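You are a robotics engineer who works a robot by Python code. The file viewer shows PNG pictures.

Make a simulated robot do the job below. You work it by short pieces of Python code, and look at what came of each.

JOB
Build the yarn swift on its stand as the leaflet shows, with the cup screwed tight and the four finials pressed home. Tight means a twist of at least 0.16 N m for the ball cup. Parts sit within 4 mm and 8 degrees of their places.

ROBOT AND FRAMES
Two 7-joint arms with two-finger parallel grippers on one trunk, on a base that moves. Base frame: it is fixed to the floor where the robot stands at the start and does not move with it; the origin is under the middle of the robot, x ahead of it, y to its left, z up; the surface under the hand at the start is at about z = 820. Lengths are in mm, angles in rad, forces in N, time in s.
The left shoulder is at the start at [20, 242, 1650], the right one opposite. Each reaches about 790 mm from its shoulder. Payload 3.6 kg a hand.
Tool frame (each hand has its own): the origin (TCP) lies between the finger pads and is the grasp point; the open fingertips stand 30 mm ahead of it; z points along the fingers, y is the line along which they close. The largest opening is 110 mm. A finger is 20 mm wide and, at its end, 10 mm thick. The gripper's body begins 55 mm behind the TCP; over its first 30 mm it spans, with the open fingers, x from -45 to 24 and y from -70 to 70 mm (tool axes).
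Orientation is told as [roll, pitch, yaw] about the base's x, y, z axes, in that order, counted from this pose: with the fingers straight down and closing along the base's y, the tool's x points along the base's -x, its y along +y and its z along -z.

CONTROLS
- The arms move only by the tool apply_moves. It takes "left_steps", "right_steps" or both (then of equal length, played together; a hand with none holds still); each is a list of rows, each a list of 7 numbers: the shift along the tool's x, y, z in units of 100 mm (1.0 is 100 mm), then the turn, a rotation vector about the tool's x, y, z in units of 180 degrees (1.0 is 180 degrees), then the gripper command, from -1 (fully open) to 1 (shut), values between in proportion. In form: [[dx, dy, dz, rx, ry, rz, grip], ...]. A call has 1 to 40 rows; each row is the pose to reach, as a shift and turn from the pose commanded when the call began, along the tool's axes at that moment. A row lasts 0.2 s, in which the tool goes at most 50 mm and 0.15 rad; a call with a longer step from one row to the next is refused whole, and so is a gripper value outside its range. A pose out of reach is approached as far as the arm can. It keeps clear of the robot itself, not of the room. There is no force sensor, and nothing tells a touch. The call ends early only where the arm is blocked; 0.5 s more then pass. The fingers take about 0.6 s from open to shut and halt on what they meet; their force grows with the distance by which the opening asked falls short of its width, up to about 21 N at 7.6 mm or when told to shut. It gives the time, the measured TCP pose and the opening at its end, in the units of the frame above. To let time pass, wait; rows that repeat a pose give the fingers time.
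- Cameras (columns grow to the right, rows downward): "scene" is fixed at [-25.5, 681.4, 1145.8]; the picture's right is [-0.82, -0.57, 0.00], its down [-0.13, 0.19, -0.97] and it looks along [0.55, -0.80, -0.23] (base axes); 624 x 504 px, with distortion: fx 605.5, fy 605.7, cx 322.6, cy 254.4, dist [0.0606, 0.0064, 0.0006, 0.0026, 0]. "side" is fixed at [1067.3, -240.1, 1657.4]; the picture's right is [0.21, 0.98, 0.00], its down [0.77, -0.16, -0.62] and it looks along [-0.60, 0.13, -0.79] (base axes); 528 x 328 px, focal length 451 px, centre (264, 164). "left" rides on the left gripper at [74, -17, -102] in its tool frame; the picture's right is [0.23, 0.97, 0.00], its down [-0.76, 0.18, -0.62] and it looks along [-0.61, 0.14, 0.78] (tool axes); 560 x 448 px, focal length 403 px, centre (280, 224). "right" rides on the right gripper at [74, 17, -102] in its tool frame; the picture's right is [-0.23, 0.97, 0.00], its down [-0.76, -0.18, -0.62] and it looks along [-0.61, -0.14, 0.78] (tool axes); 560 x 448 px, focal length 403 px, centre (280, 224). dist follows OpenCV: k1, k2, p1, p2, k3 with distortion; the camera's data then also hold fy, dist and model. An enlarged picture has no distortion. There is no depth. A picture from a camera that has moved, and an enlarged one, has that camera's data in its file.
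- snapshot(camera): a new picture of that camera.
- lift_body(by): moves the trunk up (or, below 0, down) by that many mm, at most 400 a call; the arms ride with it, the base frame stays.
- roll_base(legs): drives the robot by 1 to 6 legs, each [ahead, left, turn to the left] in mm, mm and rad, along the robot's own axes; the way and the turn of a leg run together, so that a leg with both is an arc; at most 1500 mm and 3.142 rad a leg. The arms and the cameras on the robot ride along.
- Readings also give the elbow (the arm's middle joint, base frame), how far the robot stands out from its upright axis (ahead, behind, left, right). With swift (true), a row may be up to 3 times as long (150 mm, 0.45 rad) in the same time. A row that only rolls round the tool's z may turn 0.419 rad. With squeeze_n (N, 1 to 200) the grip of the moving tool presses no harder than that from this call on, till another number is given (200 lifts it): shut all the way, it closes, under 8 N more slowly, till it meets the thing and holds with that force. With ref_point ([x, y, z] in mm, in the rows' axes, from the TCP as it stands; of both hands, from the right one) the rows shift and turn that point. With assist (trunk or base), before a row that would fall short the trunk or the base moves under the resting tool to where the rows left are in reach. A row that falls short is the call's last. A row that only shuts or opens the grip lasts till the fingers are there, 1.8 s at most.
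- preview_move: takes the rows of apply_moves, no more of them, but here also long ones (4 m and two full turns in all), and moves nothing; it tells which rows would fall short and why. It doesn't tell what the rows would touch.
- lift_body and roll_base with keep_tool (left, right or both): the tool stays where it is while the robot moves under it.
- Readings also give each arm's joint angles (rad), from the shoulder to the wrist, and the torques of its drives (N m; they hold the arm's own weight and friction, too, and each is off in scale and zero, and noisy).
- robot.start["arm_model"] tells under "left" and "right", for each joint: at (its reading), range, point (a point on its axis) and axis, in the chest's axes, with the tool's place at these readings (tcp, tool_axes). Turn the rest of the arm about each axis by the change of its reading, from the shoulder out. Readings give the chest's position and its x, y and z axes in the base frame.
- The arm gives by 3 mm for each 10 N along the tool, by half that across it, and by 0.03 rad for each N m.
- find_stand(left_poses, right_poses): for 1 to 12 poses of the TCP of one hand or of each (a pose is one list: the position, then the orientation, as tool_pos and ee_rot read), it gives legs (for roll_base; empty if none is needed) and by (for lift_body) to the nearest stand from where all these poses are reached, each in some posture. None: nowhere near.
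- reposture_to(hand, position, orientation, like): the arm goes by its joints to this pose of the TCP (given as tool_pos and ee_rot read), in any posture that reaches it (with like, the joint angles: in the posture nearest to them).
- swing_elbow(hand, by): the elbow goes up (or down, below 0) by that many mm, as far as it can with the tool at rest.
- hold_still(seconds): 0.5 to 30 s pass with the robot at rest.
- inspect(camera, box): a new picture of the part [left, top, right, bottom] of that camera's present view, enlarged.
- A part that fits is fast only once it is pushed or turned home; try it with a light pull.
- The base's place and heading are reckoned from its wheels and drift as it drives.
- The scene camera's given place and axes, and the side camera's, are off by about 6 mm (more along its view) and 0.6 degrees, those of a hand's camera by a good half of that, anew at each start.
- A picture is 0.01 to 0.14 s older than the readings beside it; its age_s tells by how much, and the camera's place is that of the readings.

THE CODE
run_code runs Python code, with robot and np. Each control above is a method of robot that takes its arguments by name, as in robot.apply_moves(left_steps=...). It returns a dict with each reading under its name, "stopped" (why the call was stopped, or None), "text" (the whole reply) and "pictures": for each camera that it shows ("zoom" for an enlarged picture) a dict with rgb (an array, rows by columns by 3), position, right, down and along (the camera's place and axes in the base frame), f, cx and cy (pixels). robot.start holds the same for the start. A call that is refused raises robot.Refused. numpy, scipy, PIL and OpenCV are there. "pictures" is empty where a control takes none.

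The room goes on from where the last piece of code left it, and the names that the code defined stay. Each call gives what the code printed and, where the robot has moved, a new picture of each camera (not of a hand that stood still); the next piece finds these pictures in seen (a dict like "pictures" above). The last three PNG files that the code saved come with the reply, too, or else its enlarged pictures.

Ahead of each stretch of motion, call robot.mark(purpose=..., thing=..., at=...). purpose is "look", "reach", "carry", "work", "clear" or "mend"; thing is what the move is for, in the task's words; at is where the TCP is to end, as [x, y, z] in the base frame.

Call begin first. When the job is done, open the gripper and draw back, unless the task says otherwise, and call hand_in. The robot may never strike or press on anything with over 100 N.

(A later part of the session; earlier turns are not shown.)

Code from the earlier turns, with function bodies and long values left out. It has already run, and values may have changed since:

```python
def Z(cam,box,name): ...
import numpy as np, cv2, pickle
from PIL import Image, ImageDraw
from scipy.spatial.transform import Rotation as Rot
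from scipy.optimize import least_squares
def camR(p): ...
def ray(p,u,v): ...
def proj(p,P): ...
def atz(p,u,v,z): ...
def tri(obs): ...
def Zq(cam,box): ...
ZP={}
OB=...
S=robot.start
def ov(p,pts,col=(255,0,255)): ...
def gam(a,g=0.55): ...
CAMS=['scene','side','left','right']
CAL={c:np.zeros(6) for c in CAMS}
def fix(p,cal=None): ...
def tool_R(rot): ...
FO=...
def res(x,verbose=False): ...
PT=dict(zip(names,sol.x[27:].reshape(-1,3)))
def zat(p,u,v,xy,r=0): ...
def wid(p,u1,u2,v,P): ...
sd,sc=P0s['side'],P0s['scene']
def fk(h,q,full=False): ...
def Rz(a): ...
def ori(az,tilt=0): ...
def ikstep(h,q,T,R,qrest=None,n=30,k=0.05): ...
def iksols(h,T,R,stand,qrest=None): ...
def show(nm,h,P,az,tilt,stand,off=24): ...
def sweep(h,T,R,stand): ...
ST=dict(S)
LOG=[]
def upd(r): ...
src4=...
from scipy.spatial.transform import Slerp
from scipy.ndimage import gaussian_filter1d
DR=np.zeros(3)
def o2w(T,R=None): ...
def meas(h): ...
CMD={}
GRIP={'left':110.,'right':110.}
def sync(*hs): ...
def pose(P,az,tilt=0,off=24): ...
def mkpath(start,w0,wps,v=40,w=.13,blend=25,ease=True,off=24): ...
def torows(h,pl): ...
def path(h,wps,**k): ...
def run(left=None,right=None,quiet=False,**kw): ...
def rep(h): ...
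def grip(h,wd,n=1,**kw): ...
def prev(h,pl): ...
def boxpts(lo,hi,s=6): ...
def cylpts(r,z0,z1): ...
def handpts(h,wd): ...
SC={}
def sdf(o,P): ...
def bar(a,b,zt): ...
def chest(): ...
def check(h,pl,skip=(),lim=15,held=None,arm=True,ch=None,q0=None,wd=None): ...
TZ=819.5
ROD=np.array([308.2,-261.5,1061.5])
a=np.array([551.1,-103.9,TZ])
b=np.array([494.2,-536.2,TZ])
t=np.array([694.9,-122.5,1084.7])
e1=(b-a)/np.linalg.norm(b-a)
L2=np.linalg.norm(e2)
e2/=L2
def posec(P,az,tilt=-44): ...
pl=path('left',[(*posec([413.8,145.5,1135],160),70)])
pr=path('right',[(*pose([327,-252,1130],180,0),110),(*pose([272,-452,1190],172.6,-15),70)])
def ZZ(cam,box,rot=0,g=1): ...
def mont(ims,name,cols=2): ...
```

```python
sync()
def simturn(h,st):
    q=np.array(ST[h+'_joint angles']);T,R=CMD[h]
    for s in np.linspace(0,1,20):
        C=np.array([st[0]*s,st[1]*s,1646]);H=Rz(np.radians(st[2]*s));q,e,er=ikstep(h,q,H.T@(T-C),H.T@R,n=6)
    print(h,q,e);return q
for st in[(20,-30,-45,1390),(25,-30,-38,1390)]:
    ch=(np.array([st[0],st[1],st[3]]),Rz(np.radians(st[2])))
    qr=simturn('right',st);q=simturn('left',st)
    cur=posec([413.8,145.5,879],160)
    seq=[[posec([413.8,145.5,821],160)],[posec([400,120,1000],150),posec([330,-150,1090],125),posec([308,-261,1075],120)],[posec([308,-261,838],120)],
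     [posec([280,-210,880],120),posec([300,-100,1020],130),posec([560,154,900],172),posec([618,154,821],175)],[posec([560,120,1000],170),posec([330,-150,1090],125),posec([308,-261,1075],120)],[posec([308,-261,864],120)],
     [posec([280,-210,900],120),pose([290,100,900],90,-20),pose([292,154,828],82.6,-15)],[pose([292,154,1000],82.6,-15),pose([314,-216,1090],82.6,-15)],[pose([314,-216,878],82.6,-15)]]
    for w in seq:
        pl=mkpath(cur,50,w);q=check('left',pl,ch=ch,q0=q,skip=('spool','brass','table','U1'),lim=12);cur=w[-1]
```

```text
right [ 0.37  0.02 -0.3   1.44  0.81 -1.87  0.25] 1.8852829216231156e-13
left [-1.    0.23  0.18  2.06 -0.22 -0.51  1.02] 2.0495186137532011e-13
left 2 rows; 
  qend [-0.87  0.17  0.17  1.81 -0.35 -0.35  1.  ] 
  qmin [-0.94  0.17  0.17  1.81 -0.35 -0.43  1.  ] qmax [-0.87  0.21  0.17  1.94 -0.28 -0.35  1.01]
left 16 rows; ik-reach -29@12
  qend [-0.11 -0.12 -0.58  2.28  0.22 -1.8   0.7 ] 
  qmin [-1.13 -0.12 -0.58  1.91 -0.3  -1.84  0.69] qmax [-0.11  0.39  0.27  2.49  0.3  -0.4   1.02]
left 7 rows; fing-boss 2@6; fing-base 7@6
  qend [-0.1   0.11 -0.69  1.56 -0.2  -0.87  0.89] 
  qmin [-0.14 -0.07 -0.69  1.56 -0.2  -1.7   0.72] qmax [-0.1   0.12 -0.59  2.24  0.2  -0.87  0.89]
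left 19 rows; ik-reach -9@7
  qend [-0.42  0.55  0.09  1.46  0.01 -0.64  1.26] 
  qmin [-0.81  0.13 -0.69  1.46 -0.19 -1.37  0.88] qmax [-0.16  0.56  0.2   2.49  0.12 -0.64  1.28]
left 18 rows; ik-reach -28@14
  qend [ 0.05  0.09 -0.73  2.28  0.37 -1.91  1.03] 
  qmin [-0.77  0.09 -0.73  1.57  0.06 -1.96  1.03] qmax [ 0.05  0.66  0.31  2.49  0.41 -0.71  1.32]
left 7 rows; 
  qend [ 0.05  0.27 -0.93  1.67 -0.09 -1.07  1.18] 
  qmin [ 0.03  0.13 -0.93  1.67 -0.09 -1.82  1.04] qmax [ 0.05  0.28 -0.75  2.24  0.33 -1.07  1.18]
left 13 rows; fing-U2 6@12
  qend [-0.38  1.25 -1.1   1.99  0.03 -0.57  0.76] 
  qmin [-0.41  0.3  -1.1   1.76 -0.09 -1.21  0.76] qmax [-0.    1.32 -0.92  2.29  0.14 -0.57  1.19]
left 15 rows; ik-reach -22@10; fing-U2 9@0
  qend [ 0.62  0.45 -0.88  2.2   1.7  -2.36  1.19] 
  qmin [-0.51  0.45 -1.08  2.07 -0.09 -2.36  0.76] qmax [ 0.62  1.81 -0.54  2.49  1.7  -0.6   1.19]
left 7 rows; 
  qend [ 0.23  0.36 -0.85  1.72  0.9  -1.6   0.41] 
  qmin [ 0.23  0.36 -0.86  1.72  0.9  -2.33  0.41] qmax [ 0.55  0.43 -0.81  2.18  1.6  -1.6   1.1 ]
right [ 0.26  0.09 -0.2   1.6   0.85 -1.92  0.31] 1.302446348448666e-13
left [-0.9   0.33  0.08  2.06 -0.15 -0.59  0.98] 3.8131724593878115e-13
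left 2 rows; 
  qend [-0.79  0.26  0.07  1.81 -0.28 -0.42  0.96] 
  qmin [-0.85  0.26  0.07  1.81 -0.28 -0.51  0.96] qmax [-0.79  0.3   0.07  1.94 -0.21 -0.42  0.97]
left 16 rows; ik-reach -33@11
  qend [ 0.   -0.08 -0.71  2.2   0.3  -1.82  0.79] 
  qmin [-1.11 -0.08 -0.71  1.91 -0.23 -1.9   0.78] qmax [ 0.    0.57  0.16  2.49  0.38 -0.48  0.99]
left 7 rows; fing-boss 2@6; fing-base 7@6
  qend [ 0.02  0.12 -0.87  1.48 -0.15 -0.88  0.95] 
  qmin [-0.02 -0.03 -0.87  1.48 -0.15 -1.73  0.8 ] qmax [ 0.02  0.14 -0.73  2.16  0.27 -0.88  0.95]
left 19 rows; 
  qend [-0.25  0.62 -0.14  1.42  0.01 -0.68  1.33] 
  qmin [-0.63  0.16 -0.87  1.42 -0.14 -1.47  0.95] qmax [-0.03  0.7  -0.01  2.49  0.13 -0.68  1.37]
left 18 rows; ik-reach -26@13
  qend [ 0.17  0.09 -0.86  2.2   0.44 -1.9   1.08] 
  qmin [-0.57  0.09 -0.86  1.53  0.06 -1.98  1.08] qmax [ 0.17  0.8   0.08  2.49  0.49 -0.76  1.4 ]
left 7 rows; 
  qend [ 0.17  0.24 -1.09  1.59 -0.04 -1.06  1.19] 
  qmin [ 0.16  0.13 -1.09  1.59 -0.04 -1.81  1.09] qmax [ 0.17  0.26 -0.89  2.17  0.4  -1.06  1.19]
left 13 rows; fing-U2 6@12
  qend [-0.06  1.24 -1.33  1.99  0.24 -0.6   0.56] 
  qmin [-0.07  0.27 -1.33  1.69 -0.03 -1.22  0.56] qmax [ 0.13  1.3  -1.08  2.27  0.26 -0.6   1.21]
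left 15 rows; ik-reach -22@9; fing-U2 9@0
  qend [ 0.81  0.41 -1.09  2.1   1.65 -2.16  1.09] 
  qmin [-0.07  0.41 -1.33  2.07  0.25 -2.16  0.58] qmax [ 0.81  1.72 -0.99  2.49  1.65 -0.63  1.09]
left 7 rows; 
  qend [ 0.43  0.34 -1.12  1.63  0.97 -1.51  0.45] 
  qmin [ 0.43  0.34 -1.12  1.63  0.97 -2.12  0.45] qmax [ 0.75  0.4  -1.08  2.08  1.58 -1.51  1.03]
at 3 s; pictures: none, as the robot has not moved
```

```python
for st in[(5,-40,-22,1385)]:
    ch=(np.array([st[0],st[1],st[3]]),Rz(np.radians(st[2])))
    qr=simturn('right',st);q=simturn('left',st)
    cur=posec([413.8,145.5,874],160)
    seq=[[posec([413.8,145.5,821],160)],[posec([425,120,940],155),posec([420,-100,1050],135),posec([330,-240,1090],120),posec([308,-261,1075],120)],[posec([308,-261,838],120)],
     [posec([290,-230,860],120),posec([330,-170,1000],130),posec([470,0,1000],150),posec([590,150,880],172),posec([618,154,821],175)],[posec([590,130,940],170),posec([420,-100,1050],135),posec([330,-240,1090],120),posec([308,-261,1075],120)],[posec([308,-261,864],120)],
     [posec([285,-215,880],120),pose([285,-80,900],105,-30),pose([292,154,890],82.6,-15),pose([292,154,828],82.6,-15)],[pose([292,154,900],82.6,-15),pose([290,-20,1020],82.6,-15),pose([314,-216,1090],82.6,-15)],[pose([314,-216,878],82.6,-15)]]
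    for w in seq:
        pl=mkpath(cur,50,w);q=check('left',pl,ch=ch,q0=q,skip=('spool','brass','table','U1'),lim=12);cur=w[-1]
    cur=pose([272,-452,930],172.6,-15);q=qr
    for w in[[pose([272,-452,828],172.6,-15)],[pose([272,-452,1000],172.6,-15),pose([263,-255,1090],172.6,-15)],[pose([263,-255,878],172.6,-15)]]:
        pl=mkpath(cur,50,w);q=check('right',pl,ch=ch,q0=q,skip=('D2','table'),lim=12);cur=w[-1]
```

```text
right [ 0.05  0.19  0.02  1.82  0.9  -1.97  0.43] 1.8852829216231156e-13
left [-0.55  0.54 -0.16  1.96  0.11 -0.72  0.83] 3.457650183405701e-13
left 2 rows; 
  qend [-0.48  0.48 -0.2   1.74  0.   -0.55  0.8 ] 
  qmin [-0.51  0.48 -0.2   1.74  0.   -0.64  0.8 ] qmax [-0.48  0.51 -0.18  1.85  0.06 -0.55  0.82]
left 16 rows; 
  qend [ 0.25 -0.05 -0.9   2.04  0.53 -1.79  0.84] 
  qmin [-0.51 -0.05 -0.9   1.82  0.05 -1.85  0.81] qmax [ 0.25  0.66 -0.18  2.28  0.64 -0.62  0.84]
left 7 rows; fing-boss 2@6; fing-base 7@6
  qend [ 0.23  0.06 -1.11  1.33  0.04 -0.82  0.83] 
  qmin [ 0.22 -0.01 -1.11  1.33  0.04 -1.7   0.8 ] qmax [ 0.24  0.1  -0.92  2.    0.48 -0.82  0.83]
left 19 rows; 
  qend [ 0.19  0.5  -0.41  1.14  0.16 -0.63  0.98] 
  qmin [-0.03  0.12 -1.1   1.14  0.05 -1.52  0.83] qmax [ 0.19  0.65 -0.37  2.19  0.5  -0.63  1.02]
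left 17 rows; 
  qend [ 0.34  0.02 -0.98  2.04  0.58 -1.79  0.96] 
  qmin [ 0.04  0.02 -0.98  1.26  0.22 -1.83  0.95] qmax [ 0.35  0.68 -0.34  2.23  0.68 -0.71  1.03]
left 7 rows; 
  qend [ 0.3   0.12 -1.19  1.45  0.11 -0.94  0.93] 
  qmin [ 0.3   0.05 -1.19  1.45  0.11 -1.71  0.92] qmax [ 0.34  0.14 -1.    2.    0.54 -0.94  0.95]
left 13 rows; fing-U2 7@12
  qend [ 0.35  1.15 -1.47  1.9   0.87 -0.7  -0.1 ] 
  qmin [ 0.21  0.17 -1.47  1.55  0.11 -1.14 -0.1 ] qmax [ 0.39  1.27 -1.19  2.14  0.92 -0.7   0.94]
left 14 rows; fing-U2 8@0
  qend [ 1.08  0.24 -1.34  1.86  1.68 -1.86  0.79] 
  qmin [ 0.36  0.24 -1.46  1.86  0.89 -1.86 -0.07] qmax [ 1.08  1.28 -1.34  2.37  1.68 -0.74  0.79]
left 7 rows; 
  qend [ 0.7   0.16 -1.41  1.4   1.14 -1.37  0.29] 
  qmin [ 0.7   0.16 -1.41  1.4   1.14 -1.83  0.29] qmax [ 1.03  0.24 -1.35  1.84  1.62 -1.37  0.75]
right 4 rows; 
  qend [ 0.05  0.21 -0.08  1.47  0.7  -1.48  0.22] 
  qmin [ 0.03  0.19 -0.08  1.47  0.7  -1.87  0.22] qmax [ 0.05  0.21 -0.    1.76  0.85 -1.48  0.39]
right 11 rows; ik-reach -38@10
  qend [-0.02 -0.38 -0.25  2.34  0.75 -2.84  0.9 ] 
  qmin [-0.02 -0.38 -0.25  1.56  0.73 -2.84  0.26] qmax [ 0.12  0.21  0.08  2.34  1.13 -1.58  0.94]
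right 7 rows; ik-reach -12@0
  qend [-0.04  0.19 -0.6   1.85  0.58 -1.76  0.92] 
  qmin [-0.06 -0.38 -0.6   1.85  0.58 -2.84  0.92] qmax [-0.04  0.19 -0.29  2.31  0.83 -1.76  1.03]
at 3 s; pictures: none, as the robot has not moved
```

```python
r=upd(robot.roll_base(legs=[[10,-39,-0.384]],keep_tool='both'));print(r['text'])
```

```text
clock: 6.3
left_tool_pos: [400.5, 147.7, 1161.9]
left_ee_rot: [-0.006, -0.772, -0.349]
left_grip_width: 70.1
left_joint angles: [-0.548, 0.546, -0.154, 1.962, 0.119, -0.719, 0.834]
left_joint torques: [0.32, 4.19, 3.9, 5.86, -0.23, 0.32, -0.14]
left_elbow: [64.7, 363.8, 1397.5]
right_tool_pos: [260.4, -452.2, 1214.7]
right_ee_rot: [-0.001, -0.262, -0.14]
right_grip_width: 69.8
right_joint angles: [0.054, 0.188, 0.009, 1.82, 0.901, -1.974, 0.443]
right_joint torques: [7.63, 2.69, 2.02, 3.42, 0.04, 0.19, 0.04]
right_elbow: [-53.9, -344.4, 1340.0]
trunk travel left (down, up): [-757.0, 6.0]
robot x, y, heading: [2.1, -42.6, -0.394]
stands out: [428.0, 297.0, 472.0, 355.0]
chest position: [2.0, -39.9, 1643.9]
chest axes: [[0.9241, -0.3821, 0.0004], [0.3821, 0.9241, -0.0001], [-0.0003, 0.0002, 1.0]]
at 6 s; pictures: scene, right, side
```

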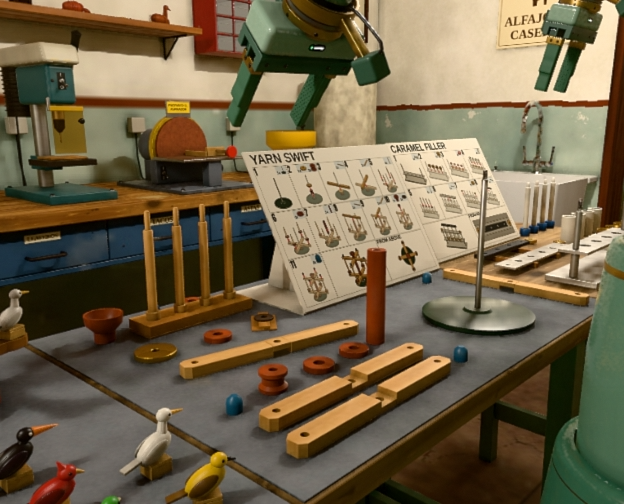

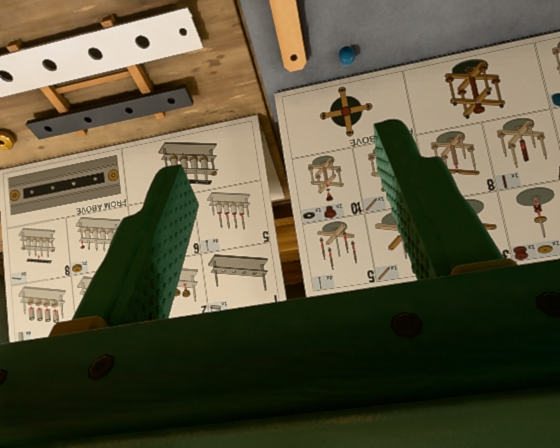

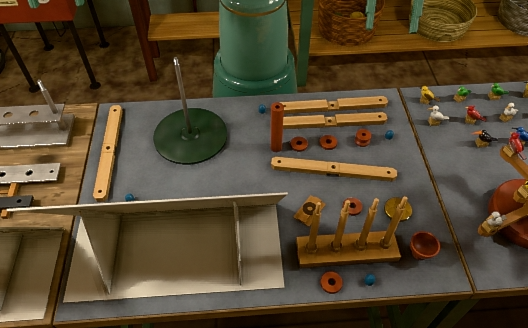

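```python
sync()
r=upd(robot.lift_body(by=-255));sync();rep('left');rep('right')
```

```text
left t=9.9 T [400.3 146.5 907.6] err [0. 0. 0.] rot [0. 0. 0.] w 70.1 
  q [-0.57  0.39 -0.02  1.98  0.24 -0.7   0.56] el [  41.  334. 1134.] chest [  10.  -43. 1390.] tq [-0.15  3.32  3.14  5.88 -0.18  0.53 -0.23]
right t=9.9 T [ 261.4 -452.8  959.7] err [0. 0. 0.] rot [0. 0. 0.] w 69.8 
  q [ 0.06  0.33 -0.1   1.86  0.98 -1.92  0.56] el [ -66. -382. 1096.] chest [  10.  -43. 1390.] tq [ 6.48  3.44  2.73  3.1  -0.06  0.2   0.04]
at 10 s; pictures: scene, right, left, side
```

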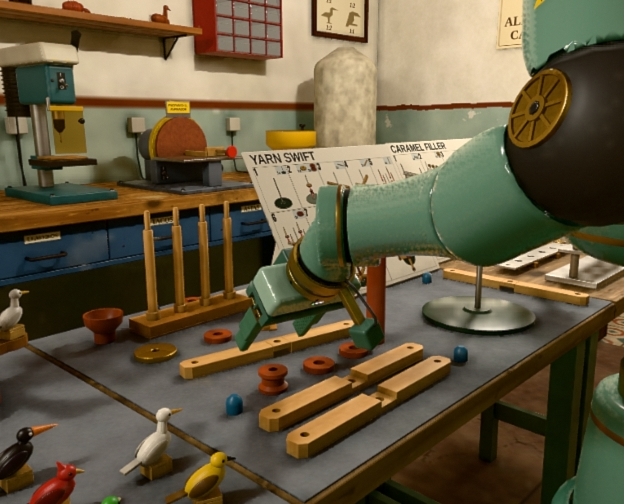

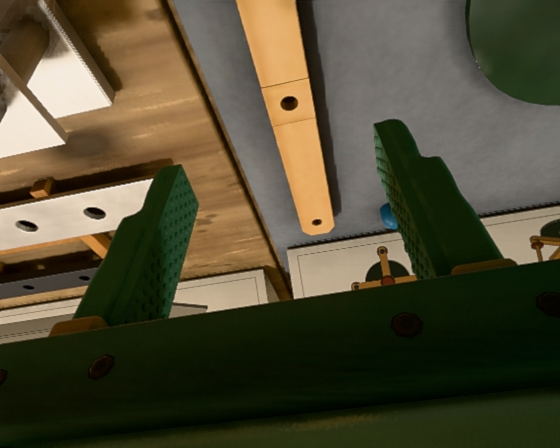

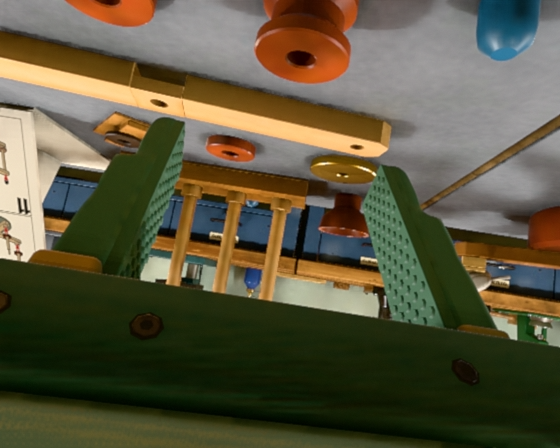

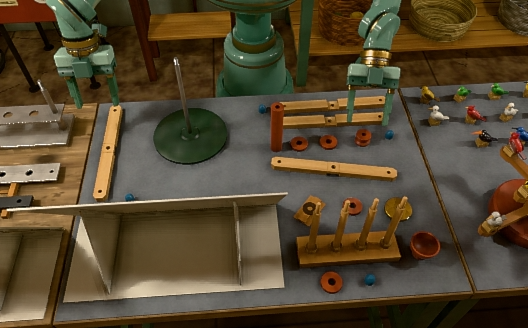

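```python
src5='''
from scipy.ndimage import map_coordinates, gaussian_filter
def fixw(p):
    q=fix(p)
    if p['cam'] in('left','right'):
        H=Rz(DR[2]);q['position']=o2w(q['position'])
        for k in('right','down','along'): q[k]=H@q[k]
    return q
SZ={'scene':(624,504),'side':(528,328),'left':(560,448),'right':(560,448)}
_snap={}
def full(cam):
    key=(cam,len(LOG))
    if key not in _snap:
        p=robot.snapshot(camera=cam)['pictures'][cam];p['cam']=cam;_snap[key]=p
    return _snap[key]
def zoomat(cam,P,mm=30,zmax=6):
    "enlarged picture round the world point P, at least +-mm wide; in the world frame"
    f=fixw(full(cam));u,v=proj(f,P);W,Hh=SZ[cam];dep=(np.array(P)-f['position'])@f['along']
    hh=min(max(mm*f['f']/dep,Hh/2/zmax),Hh/2);hw=hh*W/Hh
    if dep<0 or not(-5<u<W+5 and -5<v<Hh+5): return None
    u=np.clip(u,hw,W-hw);v=np.clip(v,hh,Hh-hh)
    p=Zq(cam,[round(u-hw),round(v-hh),round(u+hw),round(v+hh)]);p['cam']=cam
    q=fixw(p);q['raw']=p;q['marks']=[];return q
def _img(p):
    if 'lin' not in p: p['lin']=gaussian_filter(np.sqrt(p['rgb'].astype(float)/255),(1,1,0))
    return p['lin']
def edges(p,uv,nr,rng,pol=0):
    s=np.arange(-rng,rng+.01,.5);X=uv[:,None,:]+nr[:,None,:]*s[None,:,None];I=_img(p)
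    V=np.stack([map_coordinates(I[...,c],[X[...,1]-.5,X[...,0]-.5],order=1,mode='nearest') for c in range(3)],-1)
    G=V[:,2:]-V[:,:-2];g=np.linalg.norm(G,axis=-1)
    if pol: g=g*(pol*G.sum(-1)>0)
    g=g*np.exp(-.5*(s[1:-1]/(1.2*rng))**2);k=g.argmax(1).clip(1,g.shape[1]-2);i=np.arange(len(k))
    a,b,c=g[i,k-1],g[i,k],g[i,k+1];d=np.clip(.5*(a-c)/np.minimum(a-2*b+c,-1e-9),-1,1)
    off=s[1:-1][k]+d*.5;h,w=I.shape[:2]
    ok=(uv[:,0]>2)&(uv[:,0]<w-2)&(uv[:,1]>2)&(uv[:,1]<h-2)&(b>.006)
    return uv+nr*off[:,None],ok*np.clip(b/.03,0,1)
def basis(n):
    n=np.array(n,float)/np.linalg.norm(n);a=np.array([1.,0,0])-n*n[0];a/=np.linalg.norm(a);return a,np.cross(n,a),n
def c_circle(p,C,r,n=(0,0,1),arc=None,N=60):
    "points and tangents; arc in deg from the side nearest to the camera"
    a,b,n=basis(n);v=p['position']-C;a0=np.arctan2(v@b,v@a)
    t=a0+(np.linspace(0,2*np.pi,N,endpoint=False) if arc is None else np.radians(np.linspace(*arc,N)))
    return C+r*(np.cos(t)[:,None]*a+np.sin(t)[:,None]*b),-np.sin(t)[:,None]*a+np.cos(t)[:,None]*b
def c_cyl(p,A,B,r,N=25,sides=(1,-1)):
    A=np.array(A,float);B=np.array(B,float);n=(B-A)/np.linalg.norm(B-A);v=p['position']-A;v=v-n*(v@n);D=np.linalg.norm(v);v/=D;s=np.cross(n,v);k=r/D
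    L=A+(B-A)*np.linspace(0,1,N)[:,None]
    return np.vstack([L+r*(k*v+sg*np.sqrt(1-k*k)*s) for sg in sides]),np.vstack([np.tile(n*sg,(N,1)) for sg in sides])
def c_line(A,B,N=25):
    A=np.array(A,float);B=np.array(B,float);return A+(B-A)*np.linspace(0,1,N)[:,None],np.tile((B-A)/np.linalg.norm(B-A),(N,1))
def cat(*cs): return np.vstack([c[0] for c in cs]),np.vstack([c[1] for c in cs])
def efit(pics,model,x0,sig=None,rngs=(14,8,4,3),pol=0):
    "model(p,x) -> (points,tangents); sig: prior widths"
    x=np.array(x0,float);x0=x.copy();sig=np.full(len(x),1e3) if sig is None else np.array(sig,float)
    for rng in rngs:
        E=[]
        for p in pics:
            P,Tn=model(p,x);uv=proj(p,P);t=proj(p,P+.01*Tn)-uv;t/=np.linalg.norm(t,axis=1)[:,None];nr=np.c_[-t[:,1],t[:,0]]
            e,w=edges(p,uv,nr,rng,pol);E.append((e,nr,w))
        f=lambda y:np.r_[np.concatenate([w*((proj(p,model(p,y)[0])-e)*nr).sum(1) for p,(e,nr,w) in zip(pics,E)]),(y-x0)/sig]
        s=least_squares(f,x,loss='cauchy',f_scale=max(.7,rng/5),diff_step=None,x_scale=1.0);x=s.x
    q=[]
    for p,(e,nr,w) in zip(pics,E):
        uv=proj(p,model(p,x)[0]);p.setdefault('marks',[]).append(uv);d=np.abs(((uv-e)*nr).sum(1));q.append(round(float(((d<1.2)&(w>0)).mean()),2))
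    return x,q
def hole(p,C,r,n=(0,0,1),arc=None,rngs=(14,8,4,3),sr=.3,pol=0):
    a,b,n=basis(n);C=np.array(C,float)
    x,q=efit([p],lambda p,x:c_circle(p,C+x[0]*a+x[1]*b,x[2],n,arc),[0,0,r],[50,50,sr/5],rngs,pol)
    return C+x[0]*a+x[1]*b,x[2],q[0]
def view(pics,name,cols=3,g=.7,crop=None,sc=1):
    ims=[]
    for p in pics:
        if p is None: continue
        im=Image.fromarray(gam(p['rgb'],g));d=ImageDraw.Draw(im)
        for uv in p.get('marks',[]):
            for u,v in np.atleast_2d(uv): d.rectangle([u-1,v-1,u,v],fill=(0,255,255))
        if p['cam'] in('left','right') and crop!='raw': pass
        if sc!=1: im=im.resize((int(im.size[0]*sc),int(im.size[1]*sc)),Image.LANCZOS)
        ims.append(im)
    mont(ims,name,cols)
def mk(p,c): p['marks'].append(proj(p,c[0] if isinstance(c,tuple) else c))
'''
open('vis.py','w').write(src5);exec(src5)
# first guess of the drift: the hands did not move during the turn
A=np.array([[398.5,149.5],[265.3,-451.2]]);B=np.array([[400.5,147.7],[260.4,-452.2]])
s=least_squares(lambda x:((Rz(x[2])[:2,:2]@B.T).T+x[:2]-A).ravel(),np.zeros(3));DR[:]=s.x;print(DR*[1,1,57.3],s.fun)
ps=[];OBS2=[]
for cam,k,r in[('left','spool',5.6),('left','D1c',5.5),('left','D1l',4.7),('left','ring3',7.7),('right','D2c',5.5),('right','D2f',4.7)]:
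    p=zoomat(cam,PT[k],15);c,rr,q=hole(p,PT[k],r,rngs=(30,18,8,4,3));print(cam,k,c-PT[k],rr,q,proj(p,c)-proj(p,PT[k]));ps.append(p);OBS2.append((k,p['raw'],proj(p,c)))
view(ps,'z1.png',sc=.7)
```

```text
[-0.24 -2.32  0.64] [ 0.08  0.37 -0.08 -0.37]
left spool [ 1.99 -2.56  0.  ] 5.491544323449572 0.75 [-33.87  14.72]
left D1c [-0.33 -0.72  0.  ] 0.3922054520338585 0.77 [-8.05 -2.08]
left D1l [-0.34 -2.23  0.  ] 0.16173824355256763 0.97 [-20.95  -3.16]
left ring3 [ 5.67 -3.19  0.  ] 7.329492093989032 0.67 [-9.65 11.32]
right D2c [-0.03 -0.76  0.  ] 5.487521118138201 1.0 [-7.2   2.21]
right D2f [-0.26 -2.33  0.  ] 4.537268893928661 1.0 [-16.25   3.1 ]
at 10 s; pictures: z1.png
```

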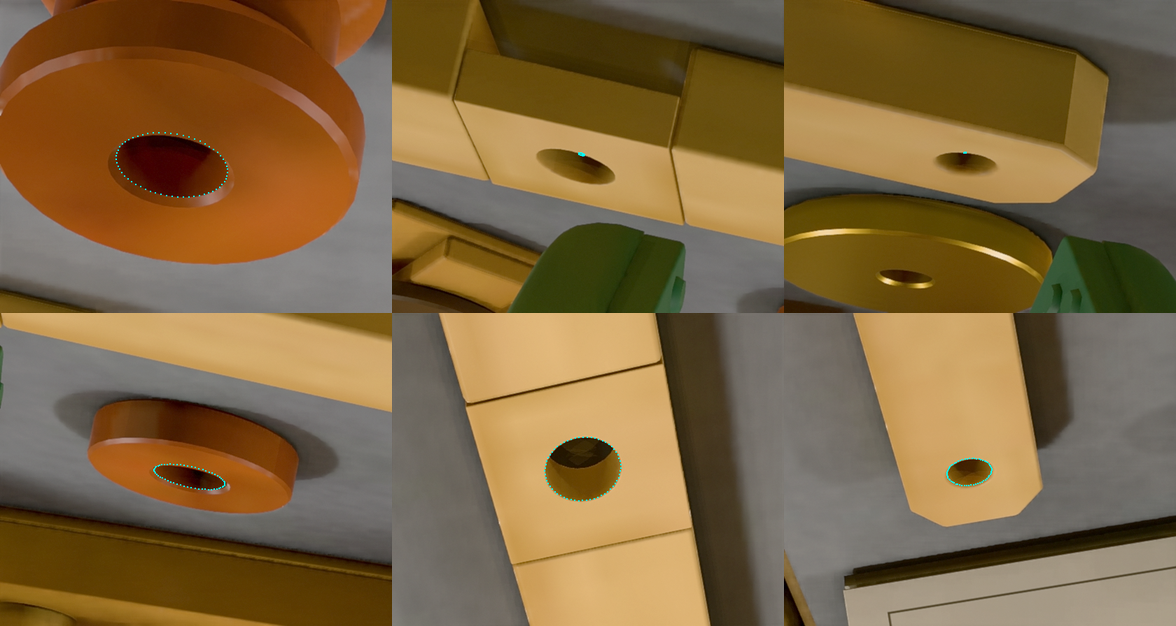

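```python
src6='''
def efit(pics,model,x0,sig=None,rngs=(14,8,4,3),pol=0):
    x=np.array(x0,float);x0=x.copy();sig=np.full(len(x),1e3) if sig is None else np.array(sig,float)
    for rng in rngs:
        E=[]
        for p in pics:
            P,Tn=model(p,x);uv=proj(p,P);t=proj(p,P+.01*Tn)-uv;t/=np.linalg.norm(t,axis=1)[:,None];nr=np.c_[-t[:,1],t[:,0]]
            e,w=edges(p,uv,nr,rng,pol);E.append((e,nr,w))
        W=np.concatenate([e[2] for e in E])
        f=lambda y:np.concatenate([((proj(p,model(p,y)[0])-e)*nr).sum(1) for p,(e,nr,w) in zip(pics,E)])
        for c in(rng,rng/2,rng/4,max(.7,rng/6),max(.7,rng/6)):
            r=f(x);h=np.minimum(sig*1e-2,1e-2);J=np.stack([(f(x+np.eye(len(x))[i]*h[i])-r)/h[i] for i in range(len(x))],1)
            w=W**2/(1+(r/c)**2)/max(1,c)**2/4
            x=x-np.linalg.solve(J.T@(J*w[:,None])+np.diag(1/sig**2),J.T@(w*r)+(x-x0)/sig**2)
    q=[]
    for p,(e,nr,w) in zip(pics,E):
        uv=proj(p,model(p,x)[0]);p.setdefault('marks',[]).append(uv);d=np.abs(((uv-e)*nr).sum(1));q.append(round(float(((d<1.2)&(w>0)).mean()),2))
    return x,q
'''
open('vis.py','a').write(src6);exec(src6)
def meta(p): return {k:v for k,v in p.items() if k not in('rgb','lin','marks','raw')}
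BO=[]  # name, picture, uv, stand, pose id, sigma
for k in OB:
    for n,u,v in OB[k]: BO.append((k,meta(ZP[n]),np.array([u,v],float),0,0,3. if k=='cup' else 1.))
for k,o in {'tube':[('sU',298,61),('dA',85,68)],'fin1':[('sC',535,145),('sD',214,402),('dA',36,68)],'fin3':[('sB',252,366),('dA',435,148)]}.items():
    for n,u,v in o: BO.append((k,meta(ZP[n]),np.array([u,v],float),0,0,1.5))
for p in ps: p['marks']=[]
for i,k,r,uv in[(0,'spool',6.3,(171,170)),(1,'D1c',5.5,(184,166)),(2,'D1l',4.6,(181,163)),(2,'brass',6.2,(121,277)),(3,'ring3',8.3,(191,165)),(4,'D2c',5.5,(191,156)),(5,'D2f',4.6,(185,159))]:
    p=ps[i];c,rr,q=hole(p,atz(p,uv[0]/.7,uv[1]/.7,PT[k][2]),r,rngs=(5,3,3));print(k,rr,q,proj(p,c)*.7)
    BO.append((k,meta(p['raw']),proj(p,c),1,len(LOG),1.))
view(ps,'z1.png',sc=.7)
DRS={0:np.zeros(3),1:DR.copy()};STAND=1
GROUPS=[['D1r','D1c','D1l','U1l','U2l','U1r','D2c','D2f','D2n'],['peg1','peg2','peg3','peg4'],['ring1','ring2','ring3','ring4']]
def BA(verbose=True):
    nm=sorted({o[0] for o in BO});sts=sorted({o[3] for o in BO}-{0});pids=sorted({(o[1]['cam'],o[4]) for o in BO if o[1]['cam'] in('left','right')})
    x0=np.r_[np.concatenate([CAL[c] for c in CAMS]),9.9,55.7,29.9,np.concatenate([DRS[s] for s in sts]),np.zeros(6*len(pids)),np.concatenate([PT[k] for k in nm])]
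    for o in BO: o[1].setdefault('R',camR(o[1]))
    def un(x):
        i=27+3*len(sts);j=i+6*len(pids)
        return {c:x[6*i_:6*i_+6] for i_,c in enumerate(CAMS)},x[24:27],{0:np.zeros(3),**dict(zip(sts,x[27:i].reshape(-1,3)))},dict(zip(pids,x[i:j].reshape(-1,6))),dict(zip(nm,x[j:].reshape(-1,3)))
    def f(x,vb=False):
        cal,fg,dr,pe,P=un(x);r=[];RC={c:Rot.from_rotvec(cal[c][3:]).as_matrix() for c in CAMS};RP={k:Rot.from_rotvec(v[3:]).as_matrix() for k,v in pe.items()};HS={s:Rz(d[2]) for s,d in dr.items()}
        for k,p,uv,s,pid,sg in BO:
            c=p['cam'];o=p['position']+p['R']@cal[c][:3];R=p['R']@RC[c]
            if c in('left','right'): o=HS[s]@o+[dr[s][0],dr[s][1],0]+pe[(c,pid)][:3];R=RP[(c,pid)]@HS[s]@R
            q=(P[k]-o)@R;e=np.array([p['f']*q[0]/q[2]+p['cx'],p['f']*q[1]/q[2]+p['cy']])-uv;r+=list(e/sg)
            if vb and np.abs(e).max()>2*sg: print('  off',k,c,pid,e)
        for h,n,(sx,sy),u,v in FO[:12]:
            Q=np.array(S[h+'_tool_pos'])+tool_R(S[h+'_ee_rot'])@np.array([sx*fg[0],sy*fg[1],fg[2]]);r+=list((proj(fix(ZP[n],cal),Q)-[u,v])/5)
        for c in CAMS:
            s=1 if c in('scene','side') else .55
            r+=list(cal[c][:3]/(np.array([4,4,8])*s))+list(cal[c][3:]/(np.radians(.45)*s))
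        r+=list((fg-[10,55.1,30])/0.7)
        for v in pe.values(): r+=list(v[:3]/.4)+list(v[3:]/.0015)
        for s in sts: r+=list(dr[s]/[50,50,.1])
        for g in GROUPS:
            z=np.array([P[k][2] for k in g]);r+=list((z-z.mean())/.2)
        return np.array(r)
    s=least_squares(f,x0,loss='soft_l1',x_scale='jac',max_nfev=25);cal,fg,dr,pe,P=un(s.x)
    if verbose:
        f(s.x,True)
        for c in CAMS: print(c,cal[c][:3],np.degrees(cal[c][3:]))
        print('fg',fg,'drift',{k:v*[1,1,57.3] for k,v in dr.items()})
        for k,v in pe.items(): print(k,v[:3],np.degrees(v[3:]))
        print('moved',{k:(P[k]-PT[k]).round(1).tolist() for k in nm if np.linalg.norm(P[k]-PT[k])>.5})
    for c in CAMS: CAL[c]=cal[c].copy()
    DRS.update({k:v.copy() for k,v in dr.items()});PT.update({k:v.copy() for k,v in P.items()})
def setdr(d):
    old=DR.copy();DR[:]=d
    for h in CMD:
        T,R=CMD[h];H=Rz(old[2]).T;CMD[h]=o2w(H@(T-[old[0],old[1],0]),H@R)
DR[:]=0;sync();BA();setdr(DRS[1]);rep('left')
```

```text
spool 6.292002782909278 0.93 [171.14 173.37]
D1c 5.5240982250740664 1.0 [183.98 167.29]
D1l 4.564338246503268 0.87 [181.91 163.27]
brass 6.239348435827969 0.93 [121.32 279.62]
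ring3 8.327741619429974 0.98 [190.13 167.71]
D2c 5.489918912143444 1.0 [191.17 157.09]
D2f 4.572315362405661 1.0 [185.71 159.82]
scene [ 0.98 -1.22  2.31] [0.7  0.35 0.1 ]
side [0.53 0.6  2.43] [-0.16  0.11  0.3 ]
left [ 0.11 -1.04  1.11] [ 0.25  0.05 -0.13]
right [ 0.59 -0.4  -1.53] [-0.1  -0.08 -0.  ]
fg [ 9.92 55.81 29.66] drift {0: array([0., 0., 0.]), 1: array([-0.56, -0.69,  0.67])}
('left', 0) [0.03 0.05 0.05] [ 0.02 -0.04  0.08]
('left', 4) [-0.06 -0.03 -0.27] [ 0.04  0.1  -0.06]
('right', 0) [0.07 0.01 0.04] [-0.   -0.   -0.06]
('right', 4) [0.06 0.03 0.1 ] [ 0.   -0.03  0.03]
moved {'D1c': [-0.1, -0.5, 0.6], 'D1l': [-0.2, -0.5, 0.6], 'D1r': [0.1, -0.3, 0.7], 'D2c': [-0.2, 1.1, 0.7], 'D2f': [-0.1, -0.3, 0.6], 'D2n': [0.1, 0.5, 0.6], 'U1l': [0.3, -0.6, 0.7], 'U1r': [0.2, -0.2, 0.6], 'U2l': [0.2, -0.6, 0.7], 'brass': [-0.3, -0.4, 1.1], 'cup': [-0.3, -0.7, 0.8], 'fin1': [-0.2, -0.2, 0.9], 'fin2': [-0.0, -0.3, 0.6], 'fin3': [-0.2, -0.9, 0.8], 'peg1': [-0.2, -0.5, 0.6], 'peg2': [-0.1, -0.6, 0.6], 'peg3': [-0.1, -0.7, 0.6], 'peg4': [-0.1, -0.8, 0.6], 'ring1': [-0.0, -0.1, 1.0], 'ring2': [-0.0, -0.3, 1.0], 'ring3': [-0.0, -0.2, 1.1], 'ring4': [-0.3, -0.5, 1.0], 'spool': [0.1, -0.4, 0.9], 'wash': [-0.1, -0.4, 0.8]}
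left t=9.9 T [397.99 150.49 907.6 ] err [0. 0. 0.] rot [0. 0. 0.] w 70.1 
  q [-0.57  0.39 -0.02  1.98  0.24 -0.7   0.56] el [  36.  334. 1134.] chest [  10.  -43. 1390.] tq [-0.15  3.32  3.14  5.88 -0.18  0.53 -0.23]
at 10 s; pictures: z1.png
```

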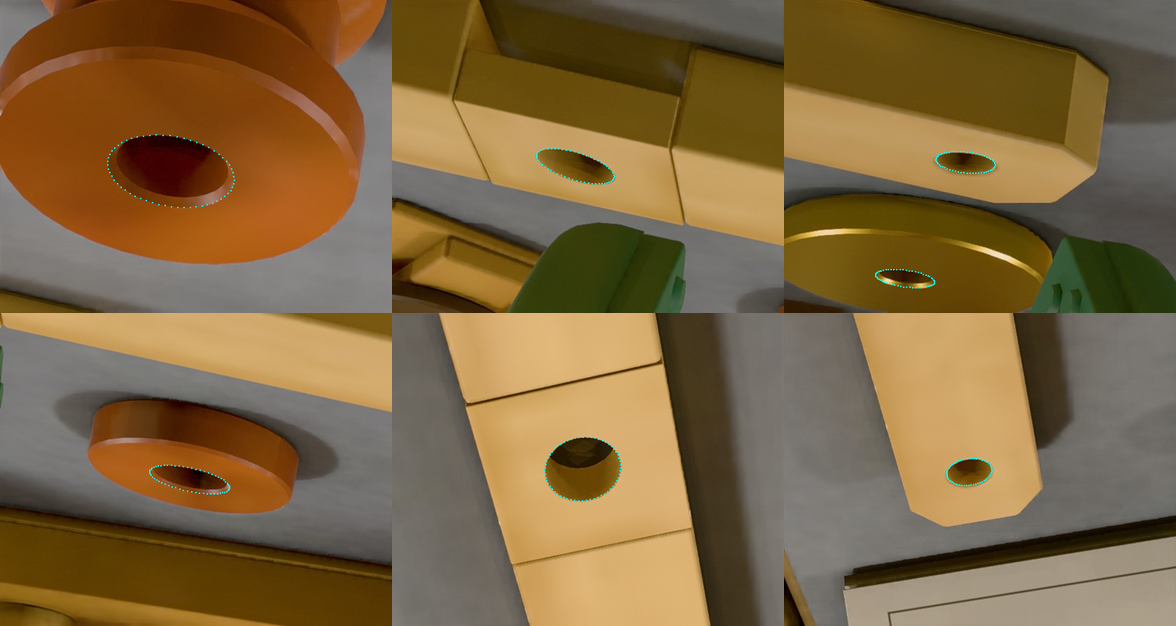

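```python
TZ=820.1;SC['table']=('box',np.array([500,-120,TZ-20]),Rz(np.radians(-8.2)),np.array([305,1200,20]))
print(PT['spool'],PT['rod'],PT['brass'])
g=posec([*PT['spool'][:2],822.3],160)
robot.mark(purpose='reach',thing='spool',at=g[0].round().tolist())
pl=path('left',[(*g,54)],v=25);check('left',pl,skip=('table',))
run(pl);grip('left',0)
```

```text
[413.88 145.09 846.12] [ 308.52 -261.42 1061.86] [617.82 153.37 828.43]
left 4 rows; fing-spool 9@3; fing-fin3 13@3
  qend [-0.48  0.35 -0.08  1.73  0.15 -0.52  0.5 ] 
  qmin [-0.55  0.35 -0.08  1.73  0.15 -0.67  0.5 ] qmax [-0.48  0.39 -0.04  1.93  0.22 -0.52  0.54]
left t=11.5 T [401.37 152.33 850.3 ] err [ 0.31  2.58 -0.53] rot [-0.1  -0.15 -0.28] w 54.4 
  q [-0.48  0.36 -0.08  1.74  0.15 -0.51  0.49] el [  49.  315. 1120.] chest [  10.  -43. 1390.] tq [-0.48  3.58  3.31  5.55 -0.07  0.49 -0.18]
left t=12.4 T [401.47 152.43 850.  ] err [ 0.41  2.68 -0.83] rot [-0.1  -0.15 -0.28] w 34.7 
  q [-0.48  0.36 -0.08  1.74  0.15 -0.51  0.49] el [  49.  315. 1120.] chest [  10.  -43. 1390.] tq [-0.46  3.82  3.05  5.77 -0.09  0.42 -0.17]
at 12 s; pictures: scene, left, side
```

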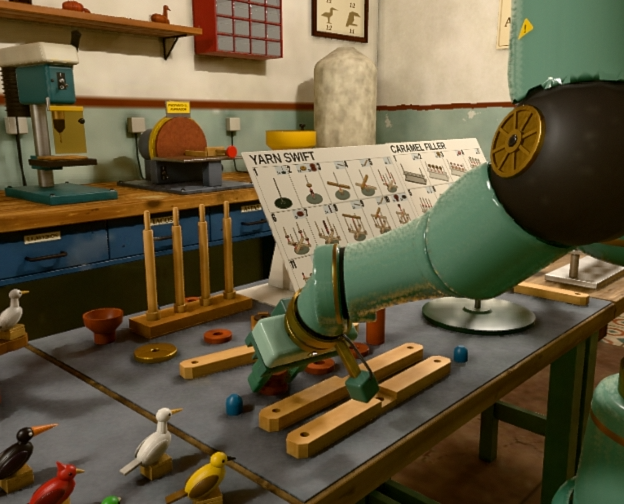

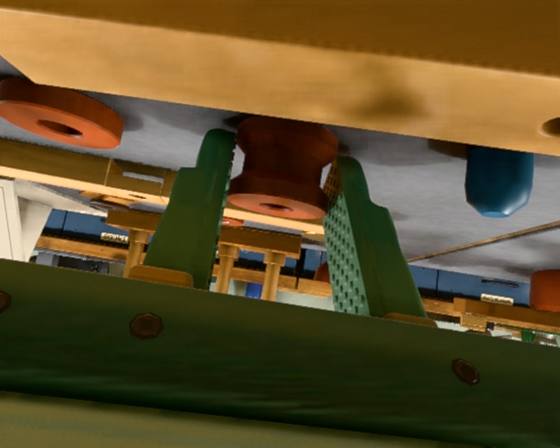

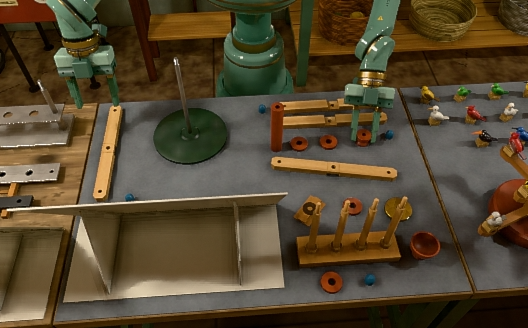

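```python
del SC['spool'];ROD=PT['rod'].copy();ROD[:2]=[308.3,-261.5]
g=posec([*ROD[:2],1076],120)
robot.mark(purpose='carry',thing='spool',at=posec([*ROD[:2],839],120)[0].round().tolist())
pl=path('left',[posec([418,140,920],158),posec([425,-80,1050],137),posec([335,-240,1095],120),g])
check('left',pl,skip=('table',));run(pl)
```

```text
left 16 rows; fing-rod 14@15
  qend [ 0.16 -0.13 -0.82  2.05  0.44 -1.77  0.68] 
  qmin [-0.56 -0.13 -0.82  1.82  0.19 -1.86  0.51] qmax [ 0.17  0.46 -0.02  2.29  0.61 -0.59  0.68]
left t=16.1 T [ 301.47 -248.87 1105.8 ] err [-0.01  0.81  1.27] rot [-0.02  0.03  0.13] w 34.5 
  q [ 0.2  -0.09 -0.86  2.06  0.48 -1.79  0.76] el [ 165.  101. 1089.] chest [  11.  -45. 1389.] tq [ 5.92 -6.03  1.97  5.79 -0.02  0.48 -0.19]
at 16 s; pictures: scene, left, side
```

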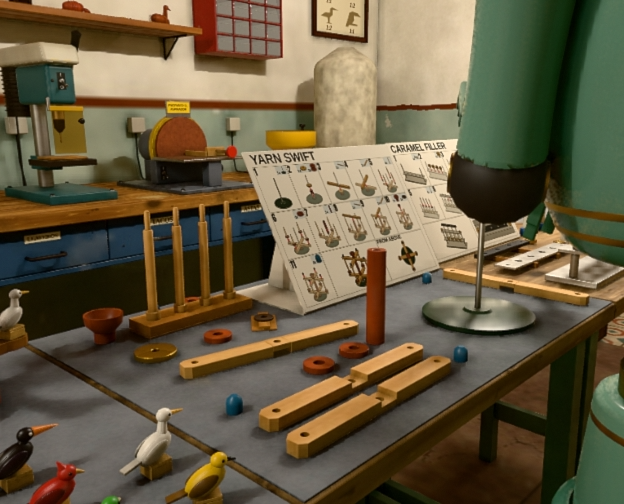

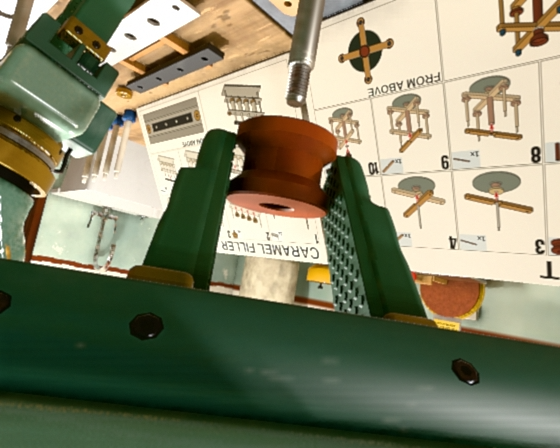

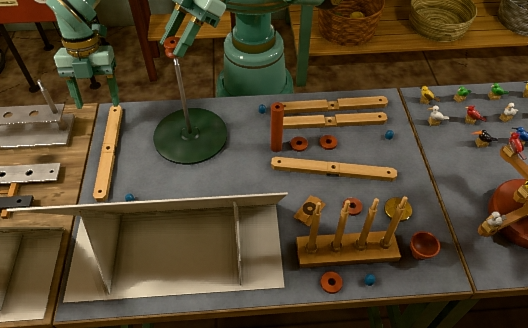

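```python
def ax(x): 
    n=np.array([x[3],x[4],1.]);return n/np.linalg.norm(n)
def rodfit(pics,z0=1005,z1=1044,r=4.85):
    x,q=efit(pics,lambda p,x:c_cyl(p,[x[0],x[1],z0],[x[0],x[1],z1],x[2]),[*ROD[:2],r],[3,3,.3],rngs=(20,10,5,3));return x,q
pL=zoomat('left',[*ROD[:2],1064],42);pS=zoomat('side',[*ROD[:2],1064],40)
print('rod',*rodfit([pL,pS],1025,1044))
def spoolm(p,x):
    n=ax(x);C=x[:3]
    return cat(c_circle(p,C+n*.7,18,n,(-65,65),30),c_circle(p,C+n*26,6.3,n,None,30),c_circle(p,C+n*26,17.2,n,(115,245),30))
x,q=efit([pL,pS],spoolm,[*ROD[:2],1075.5,0,0],[3,3,3,.03,.03],rngs=(20,10,5,3));print(x,np.degrees(x[3:]),q)
view([pL,pS],'z1.png')
```

```text
rod [ 310.9  -261.32    4.9 ] [0.96, 1.0]
[ 308.3  -259.99 1075.36   -0.      0.  ] [-0.1   0.01] [0.62, 0.56]
at 16 s; pictures: z1.png
```

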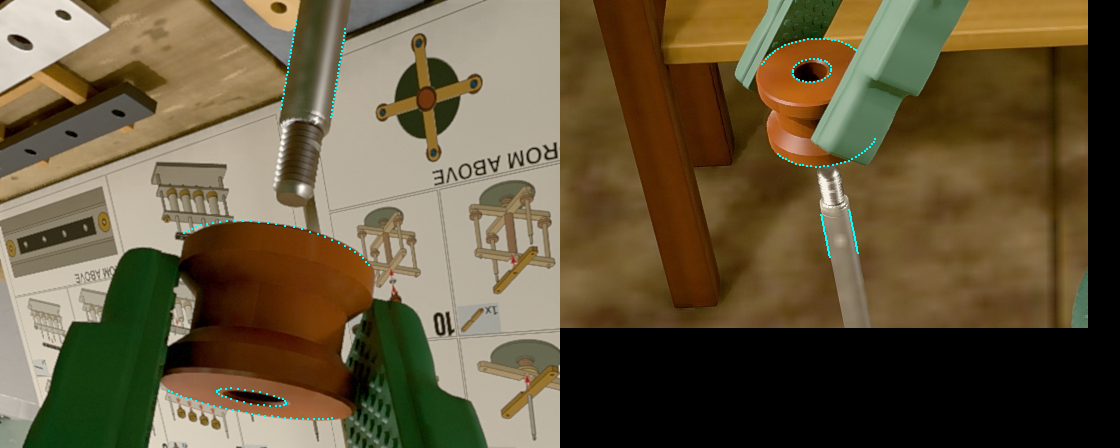

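```python
pC=zoomat('scene',[*ROD[:2],900],60);pS2=zoomat('side',[*ROD[:2],900],60)
print('rod low, fixed cams',*rodfit([pC,pS2],860,930))
for p in(pL,pS):
    p['marks']=[]
    print(p['cam'],*efit([p],spoolm,x,[3,3,3 if p is pL else .01,.001,.001],rngs=(6,4,3)))
    c,r_,q=hole(p,x[:3]+[0,0,26],6.3,rngs=(4,3));print(' hole',c,r_,q)
print(tri([(pL,292,200),(pS,830-560,171)]))
print('tip by left',atz(pL,292,200,1061.8))
T,R=meas('left');print('corner',T+R@[10,0,30])
C,H=chest();t,r_=fk('left',ST['left_joint angles']);print('fk',C+H@t,'meas',T,np.degrees(Rot.from_matrix(H@r_@R.T).as_rotvec()))
print(ST['chest position'],ST['chest axes'],ST['robot x, y, heading'])
pT=zoomat('left',[*ROD[:2],1056],5);pU=zoomat('side',[*ROD[:2],1070],5)
view([pT,pU,pC],'z1.png')
```

```text
rod low, fixed cams [ 308.24 -261.37    4.92] [0.98, 1.0]
left [ 308.8  -259.51 1075.38   -0.      0.  ] [0.91]
 hole [ 309.16 -260.   1101.36] 6.275489606548861 0.97
side [ 307.79 -260.7  1075.36   -0.      0.  ] [0.79]
 hole [ 307.75 -260.49 1101.36] 6.267870135912336 0.75
(array([ 310.55, -260.69, 1062.01]), array([0.21, 0.21]))
tip by left [ 310.89 -261.4  1061.8 ]
corner [ 308.3  -260.68 1077.27]
fk [ 301.35 -250.29 1105.69] meas [ 301.47 -248.87 1105.8 ] [-0.13 -0.01 -0.01]
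[10.9, -44.9, 1388.6] [[0.9239, -0.3817, -0.0272], [0.3819, 0.9242, 0.0001], [0.0251, -0.0105, 0.9996]] [2.1, -42.6, -0.394]
at 16 s; pictures: z1.png
```

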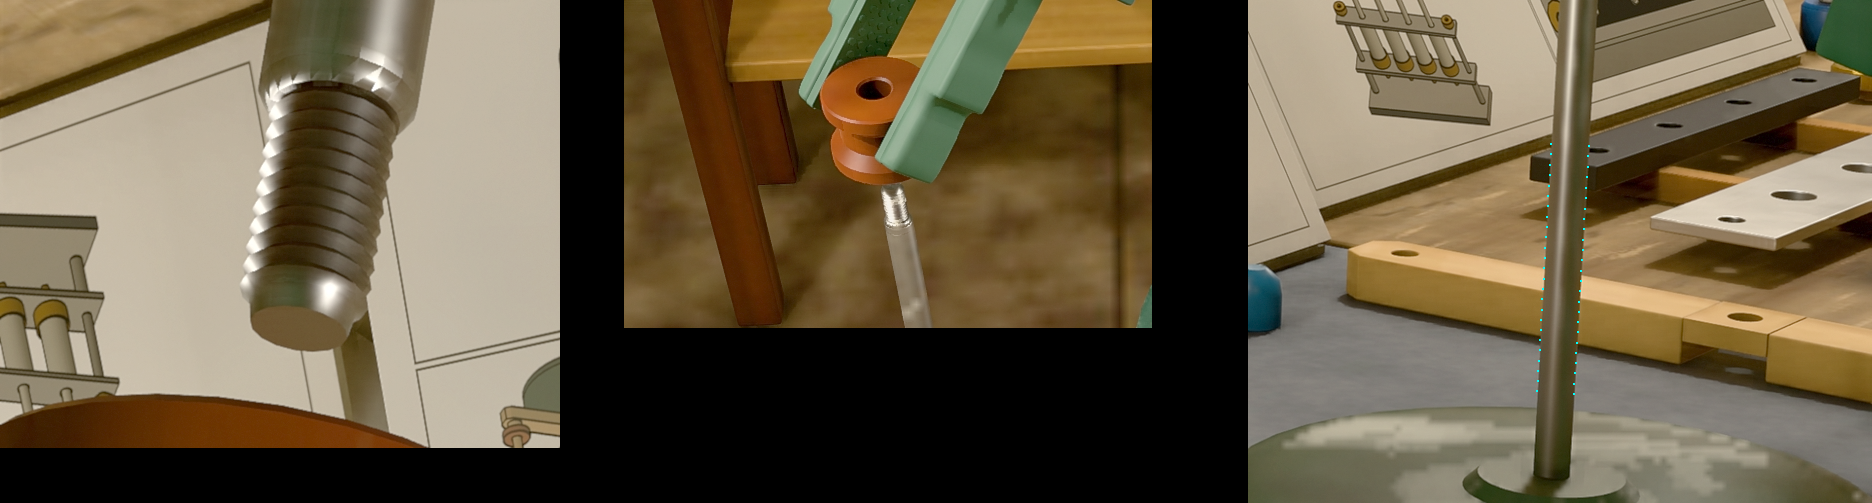

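```python
def shift(h,*ds,v=15,wd=None,R=None):
    T,R0=CMD[h];return path(h,[(T+np.array(d,float),R0 if R is None else R,wd) for d in ds],v=v,blend=3)
run(shift('left',[2.0,-1.0,-6],[2.0,-1.0,-48],v=14))
T,R=meas('left');c=T+R@[10,0,30]
pL=zoomat('left',c+[0,0,12],42);pS=zoomat('side',c+[0,0,12],40)
x,q=efit([pL,pS],spoolm,[*c[:2],c[2]-1.9,0,0],[3,3,3,.03,.03],rngs=(20,10,5,3));print(x,np.degrees(x[3:]),q)
print('rod',*rodfit([pL,pS],c[2]-40,c[2]-22))
view([pL,pS],'z1.png')
```

```text
left t=17.4 T [ 303.58 -249.74 1056.9 ] err [0.1  0.94 0.37] rot [-0.02  0.03  0.13] w 34.5 
  q [ 0.2   0.   -0.92  1.96  0.4  -1.57  0.75] el [ 177.  123. 1085.] chest [  11.  -45. 1388.] tq [ 5.97 -5.2   2.55  6.37 -0.3   0.27 -0.2 ]
[ 309.87 -261.32 1027.75    0.01   -0.02] [ 0.6 -1. ] [0.72, 0.79]
rod [ 309.13 -261.43    4.83] [0.56, 1.0]
at 17 s; pictures: scene, left, side, z1.png
```

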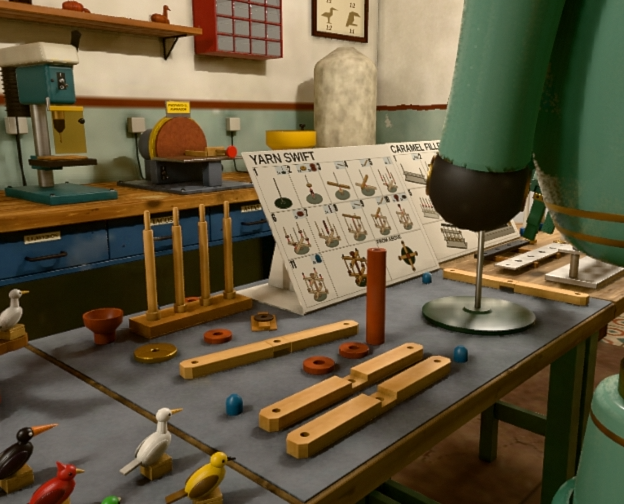

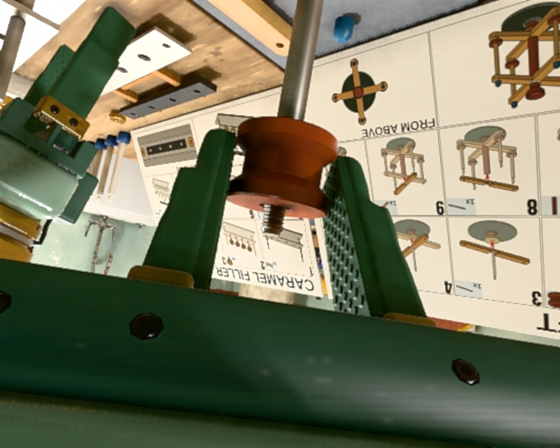

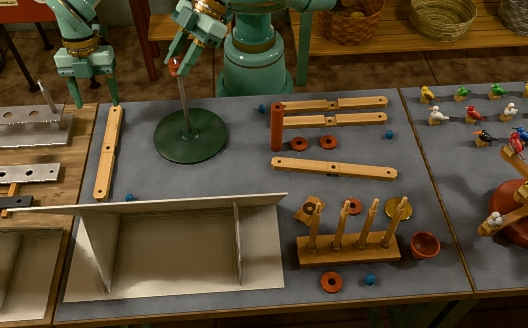

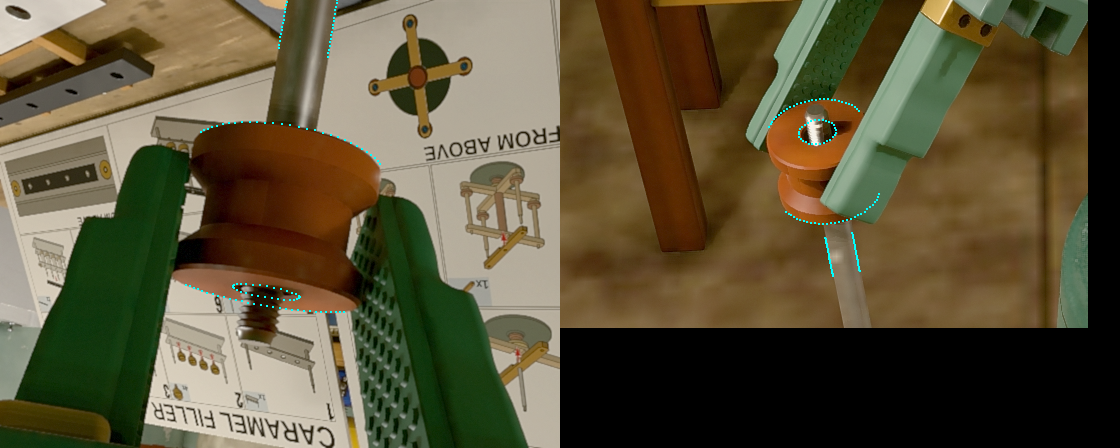

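```python
pl=shift('left',[-.6,-.3,-10],[-.8,-.4,-190.2],v=30);check('left',pl,skip=('rod',))
run(pl)
T,R=meas('left');c=T+R@[10,0,30]
pL=zoomat('left',c+[0,0,12],42);pS=zoomat('side',c+[0,0,12],40);pC=zoomat('scene',c+[0,0,12],40)
x,q=efit([pL],spoolm,[*c[:2],c[2]-1.9,0,0],[3,3,3,.03,.03],rngs=(20,10,5,3));print(x,np.degrees(x[3:]),q)
view([pL,pS,pC],'z1.png')
```

```text
left 8 rows; fing-boss 1@7; fing-base 7@7; body-rod 13@2
  qend [ 0.21  0.05 -1.06  1.34  0.02 -0.8   0.76] 
  qmin [ 0.2   0.02 -1.06  1.34  0.02 -1.51  0.74] qmax [ 0.21  0.08 -0.93  1.92  0.37 -0.8   0.76]
left t=20.0 T [ 302.29 -250.96  867.5 ] err [-0.39  0.12  1.17] rot [-0.02  0.03  0.13] w 33.9 
  q [ 0.21  0.04 -1.04  1.33  0.01 -0.8   0.75] el [ 179.  136. 1085.] chest [  11.  -45. 1389.] tq [ 5.35 -6.97  1.81  7.47 -0.12  0.75 -0.09]
[ 308.39 -261.51  838.5    -0.     -0.  ] [-0.04 -0.21] [0.86]
at 20 s; pictures: scene, left, side, z1.png
```

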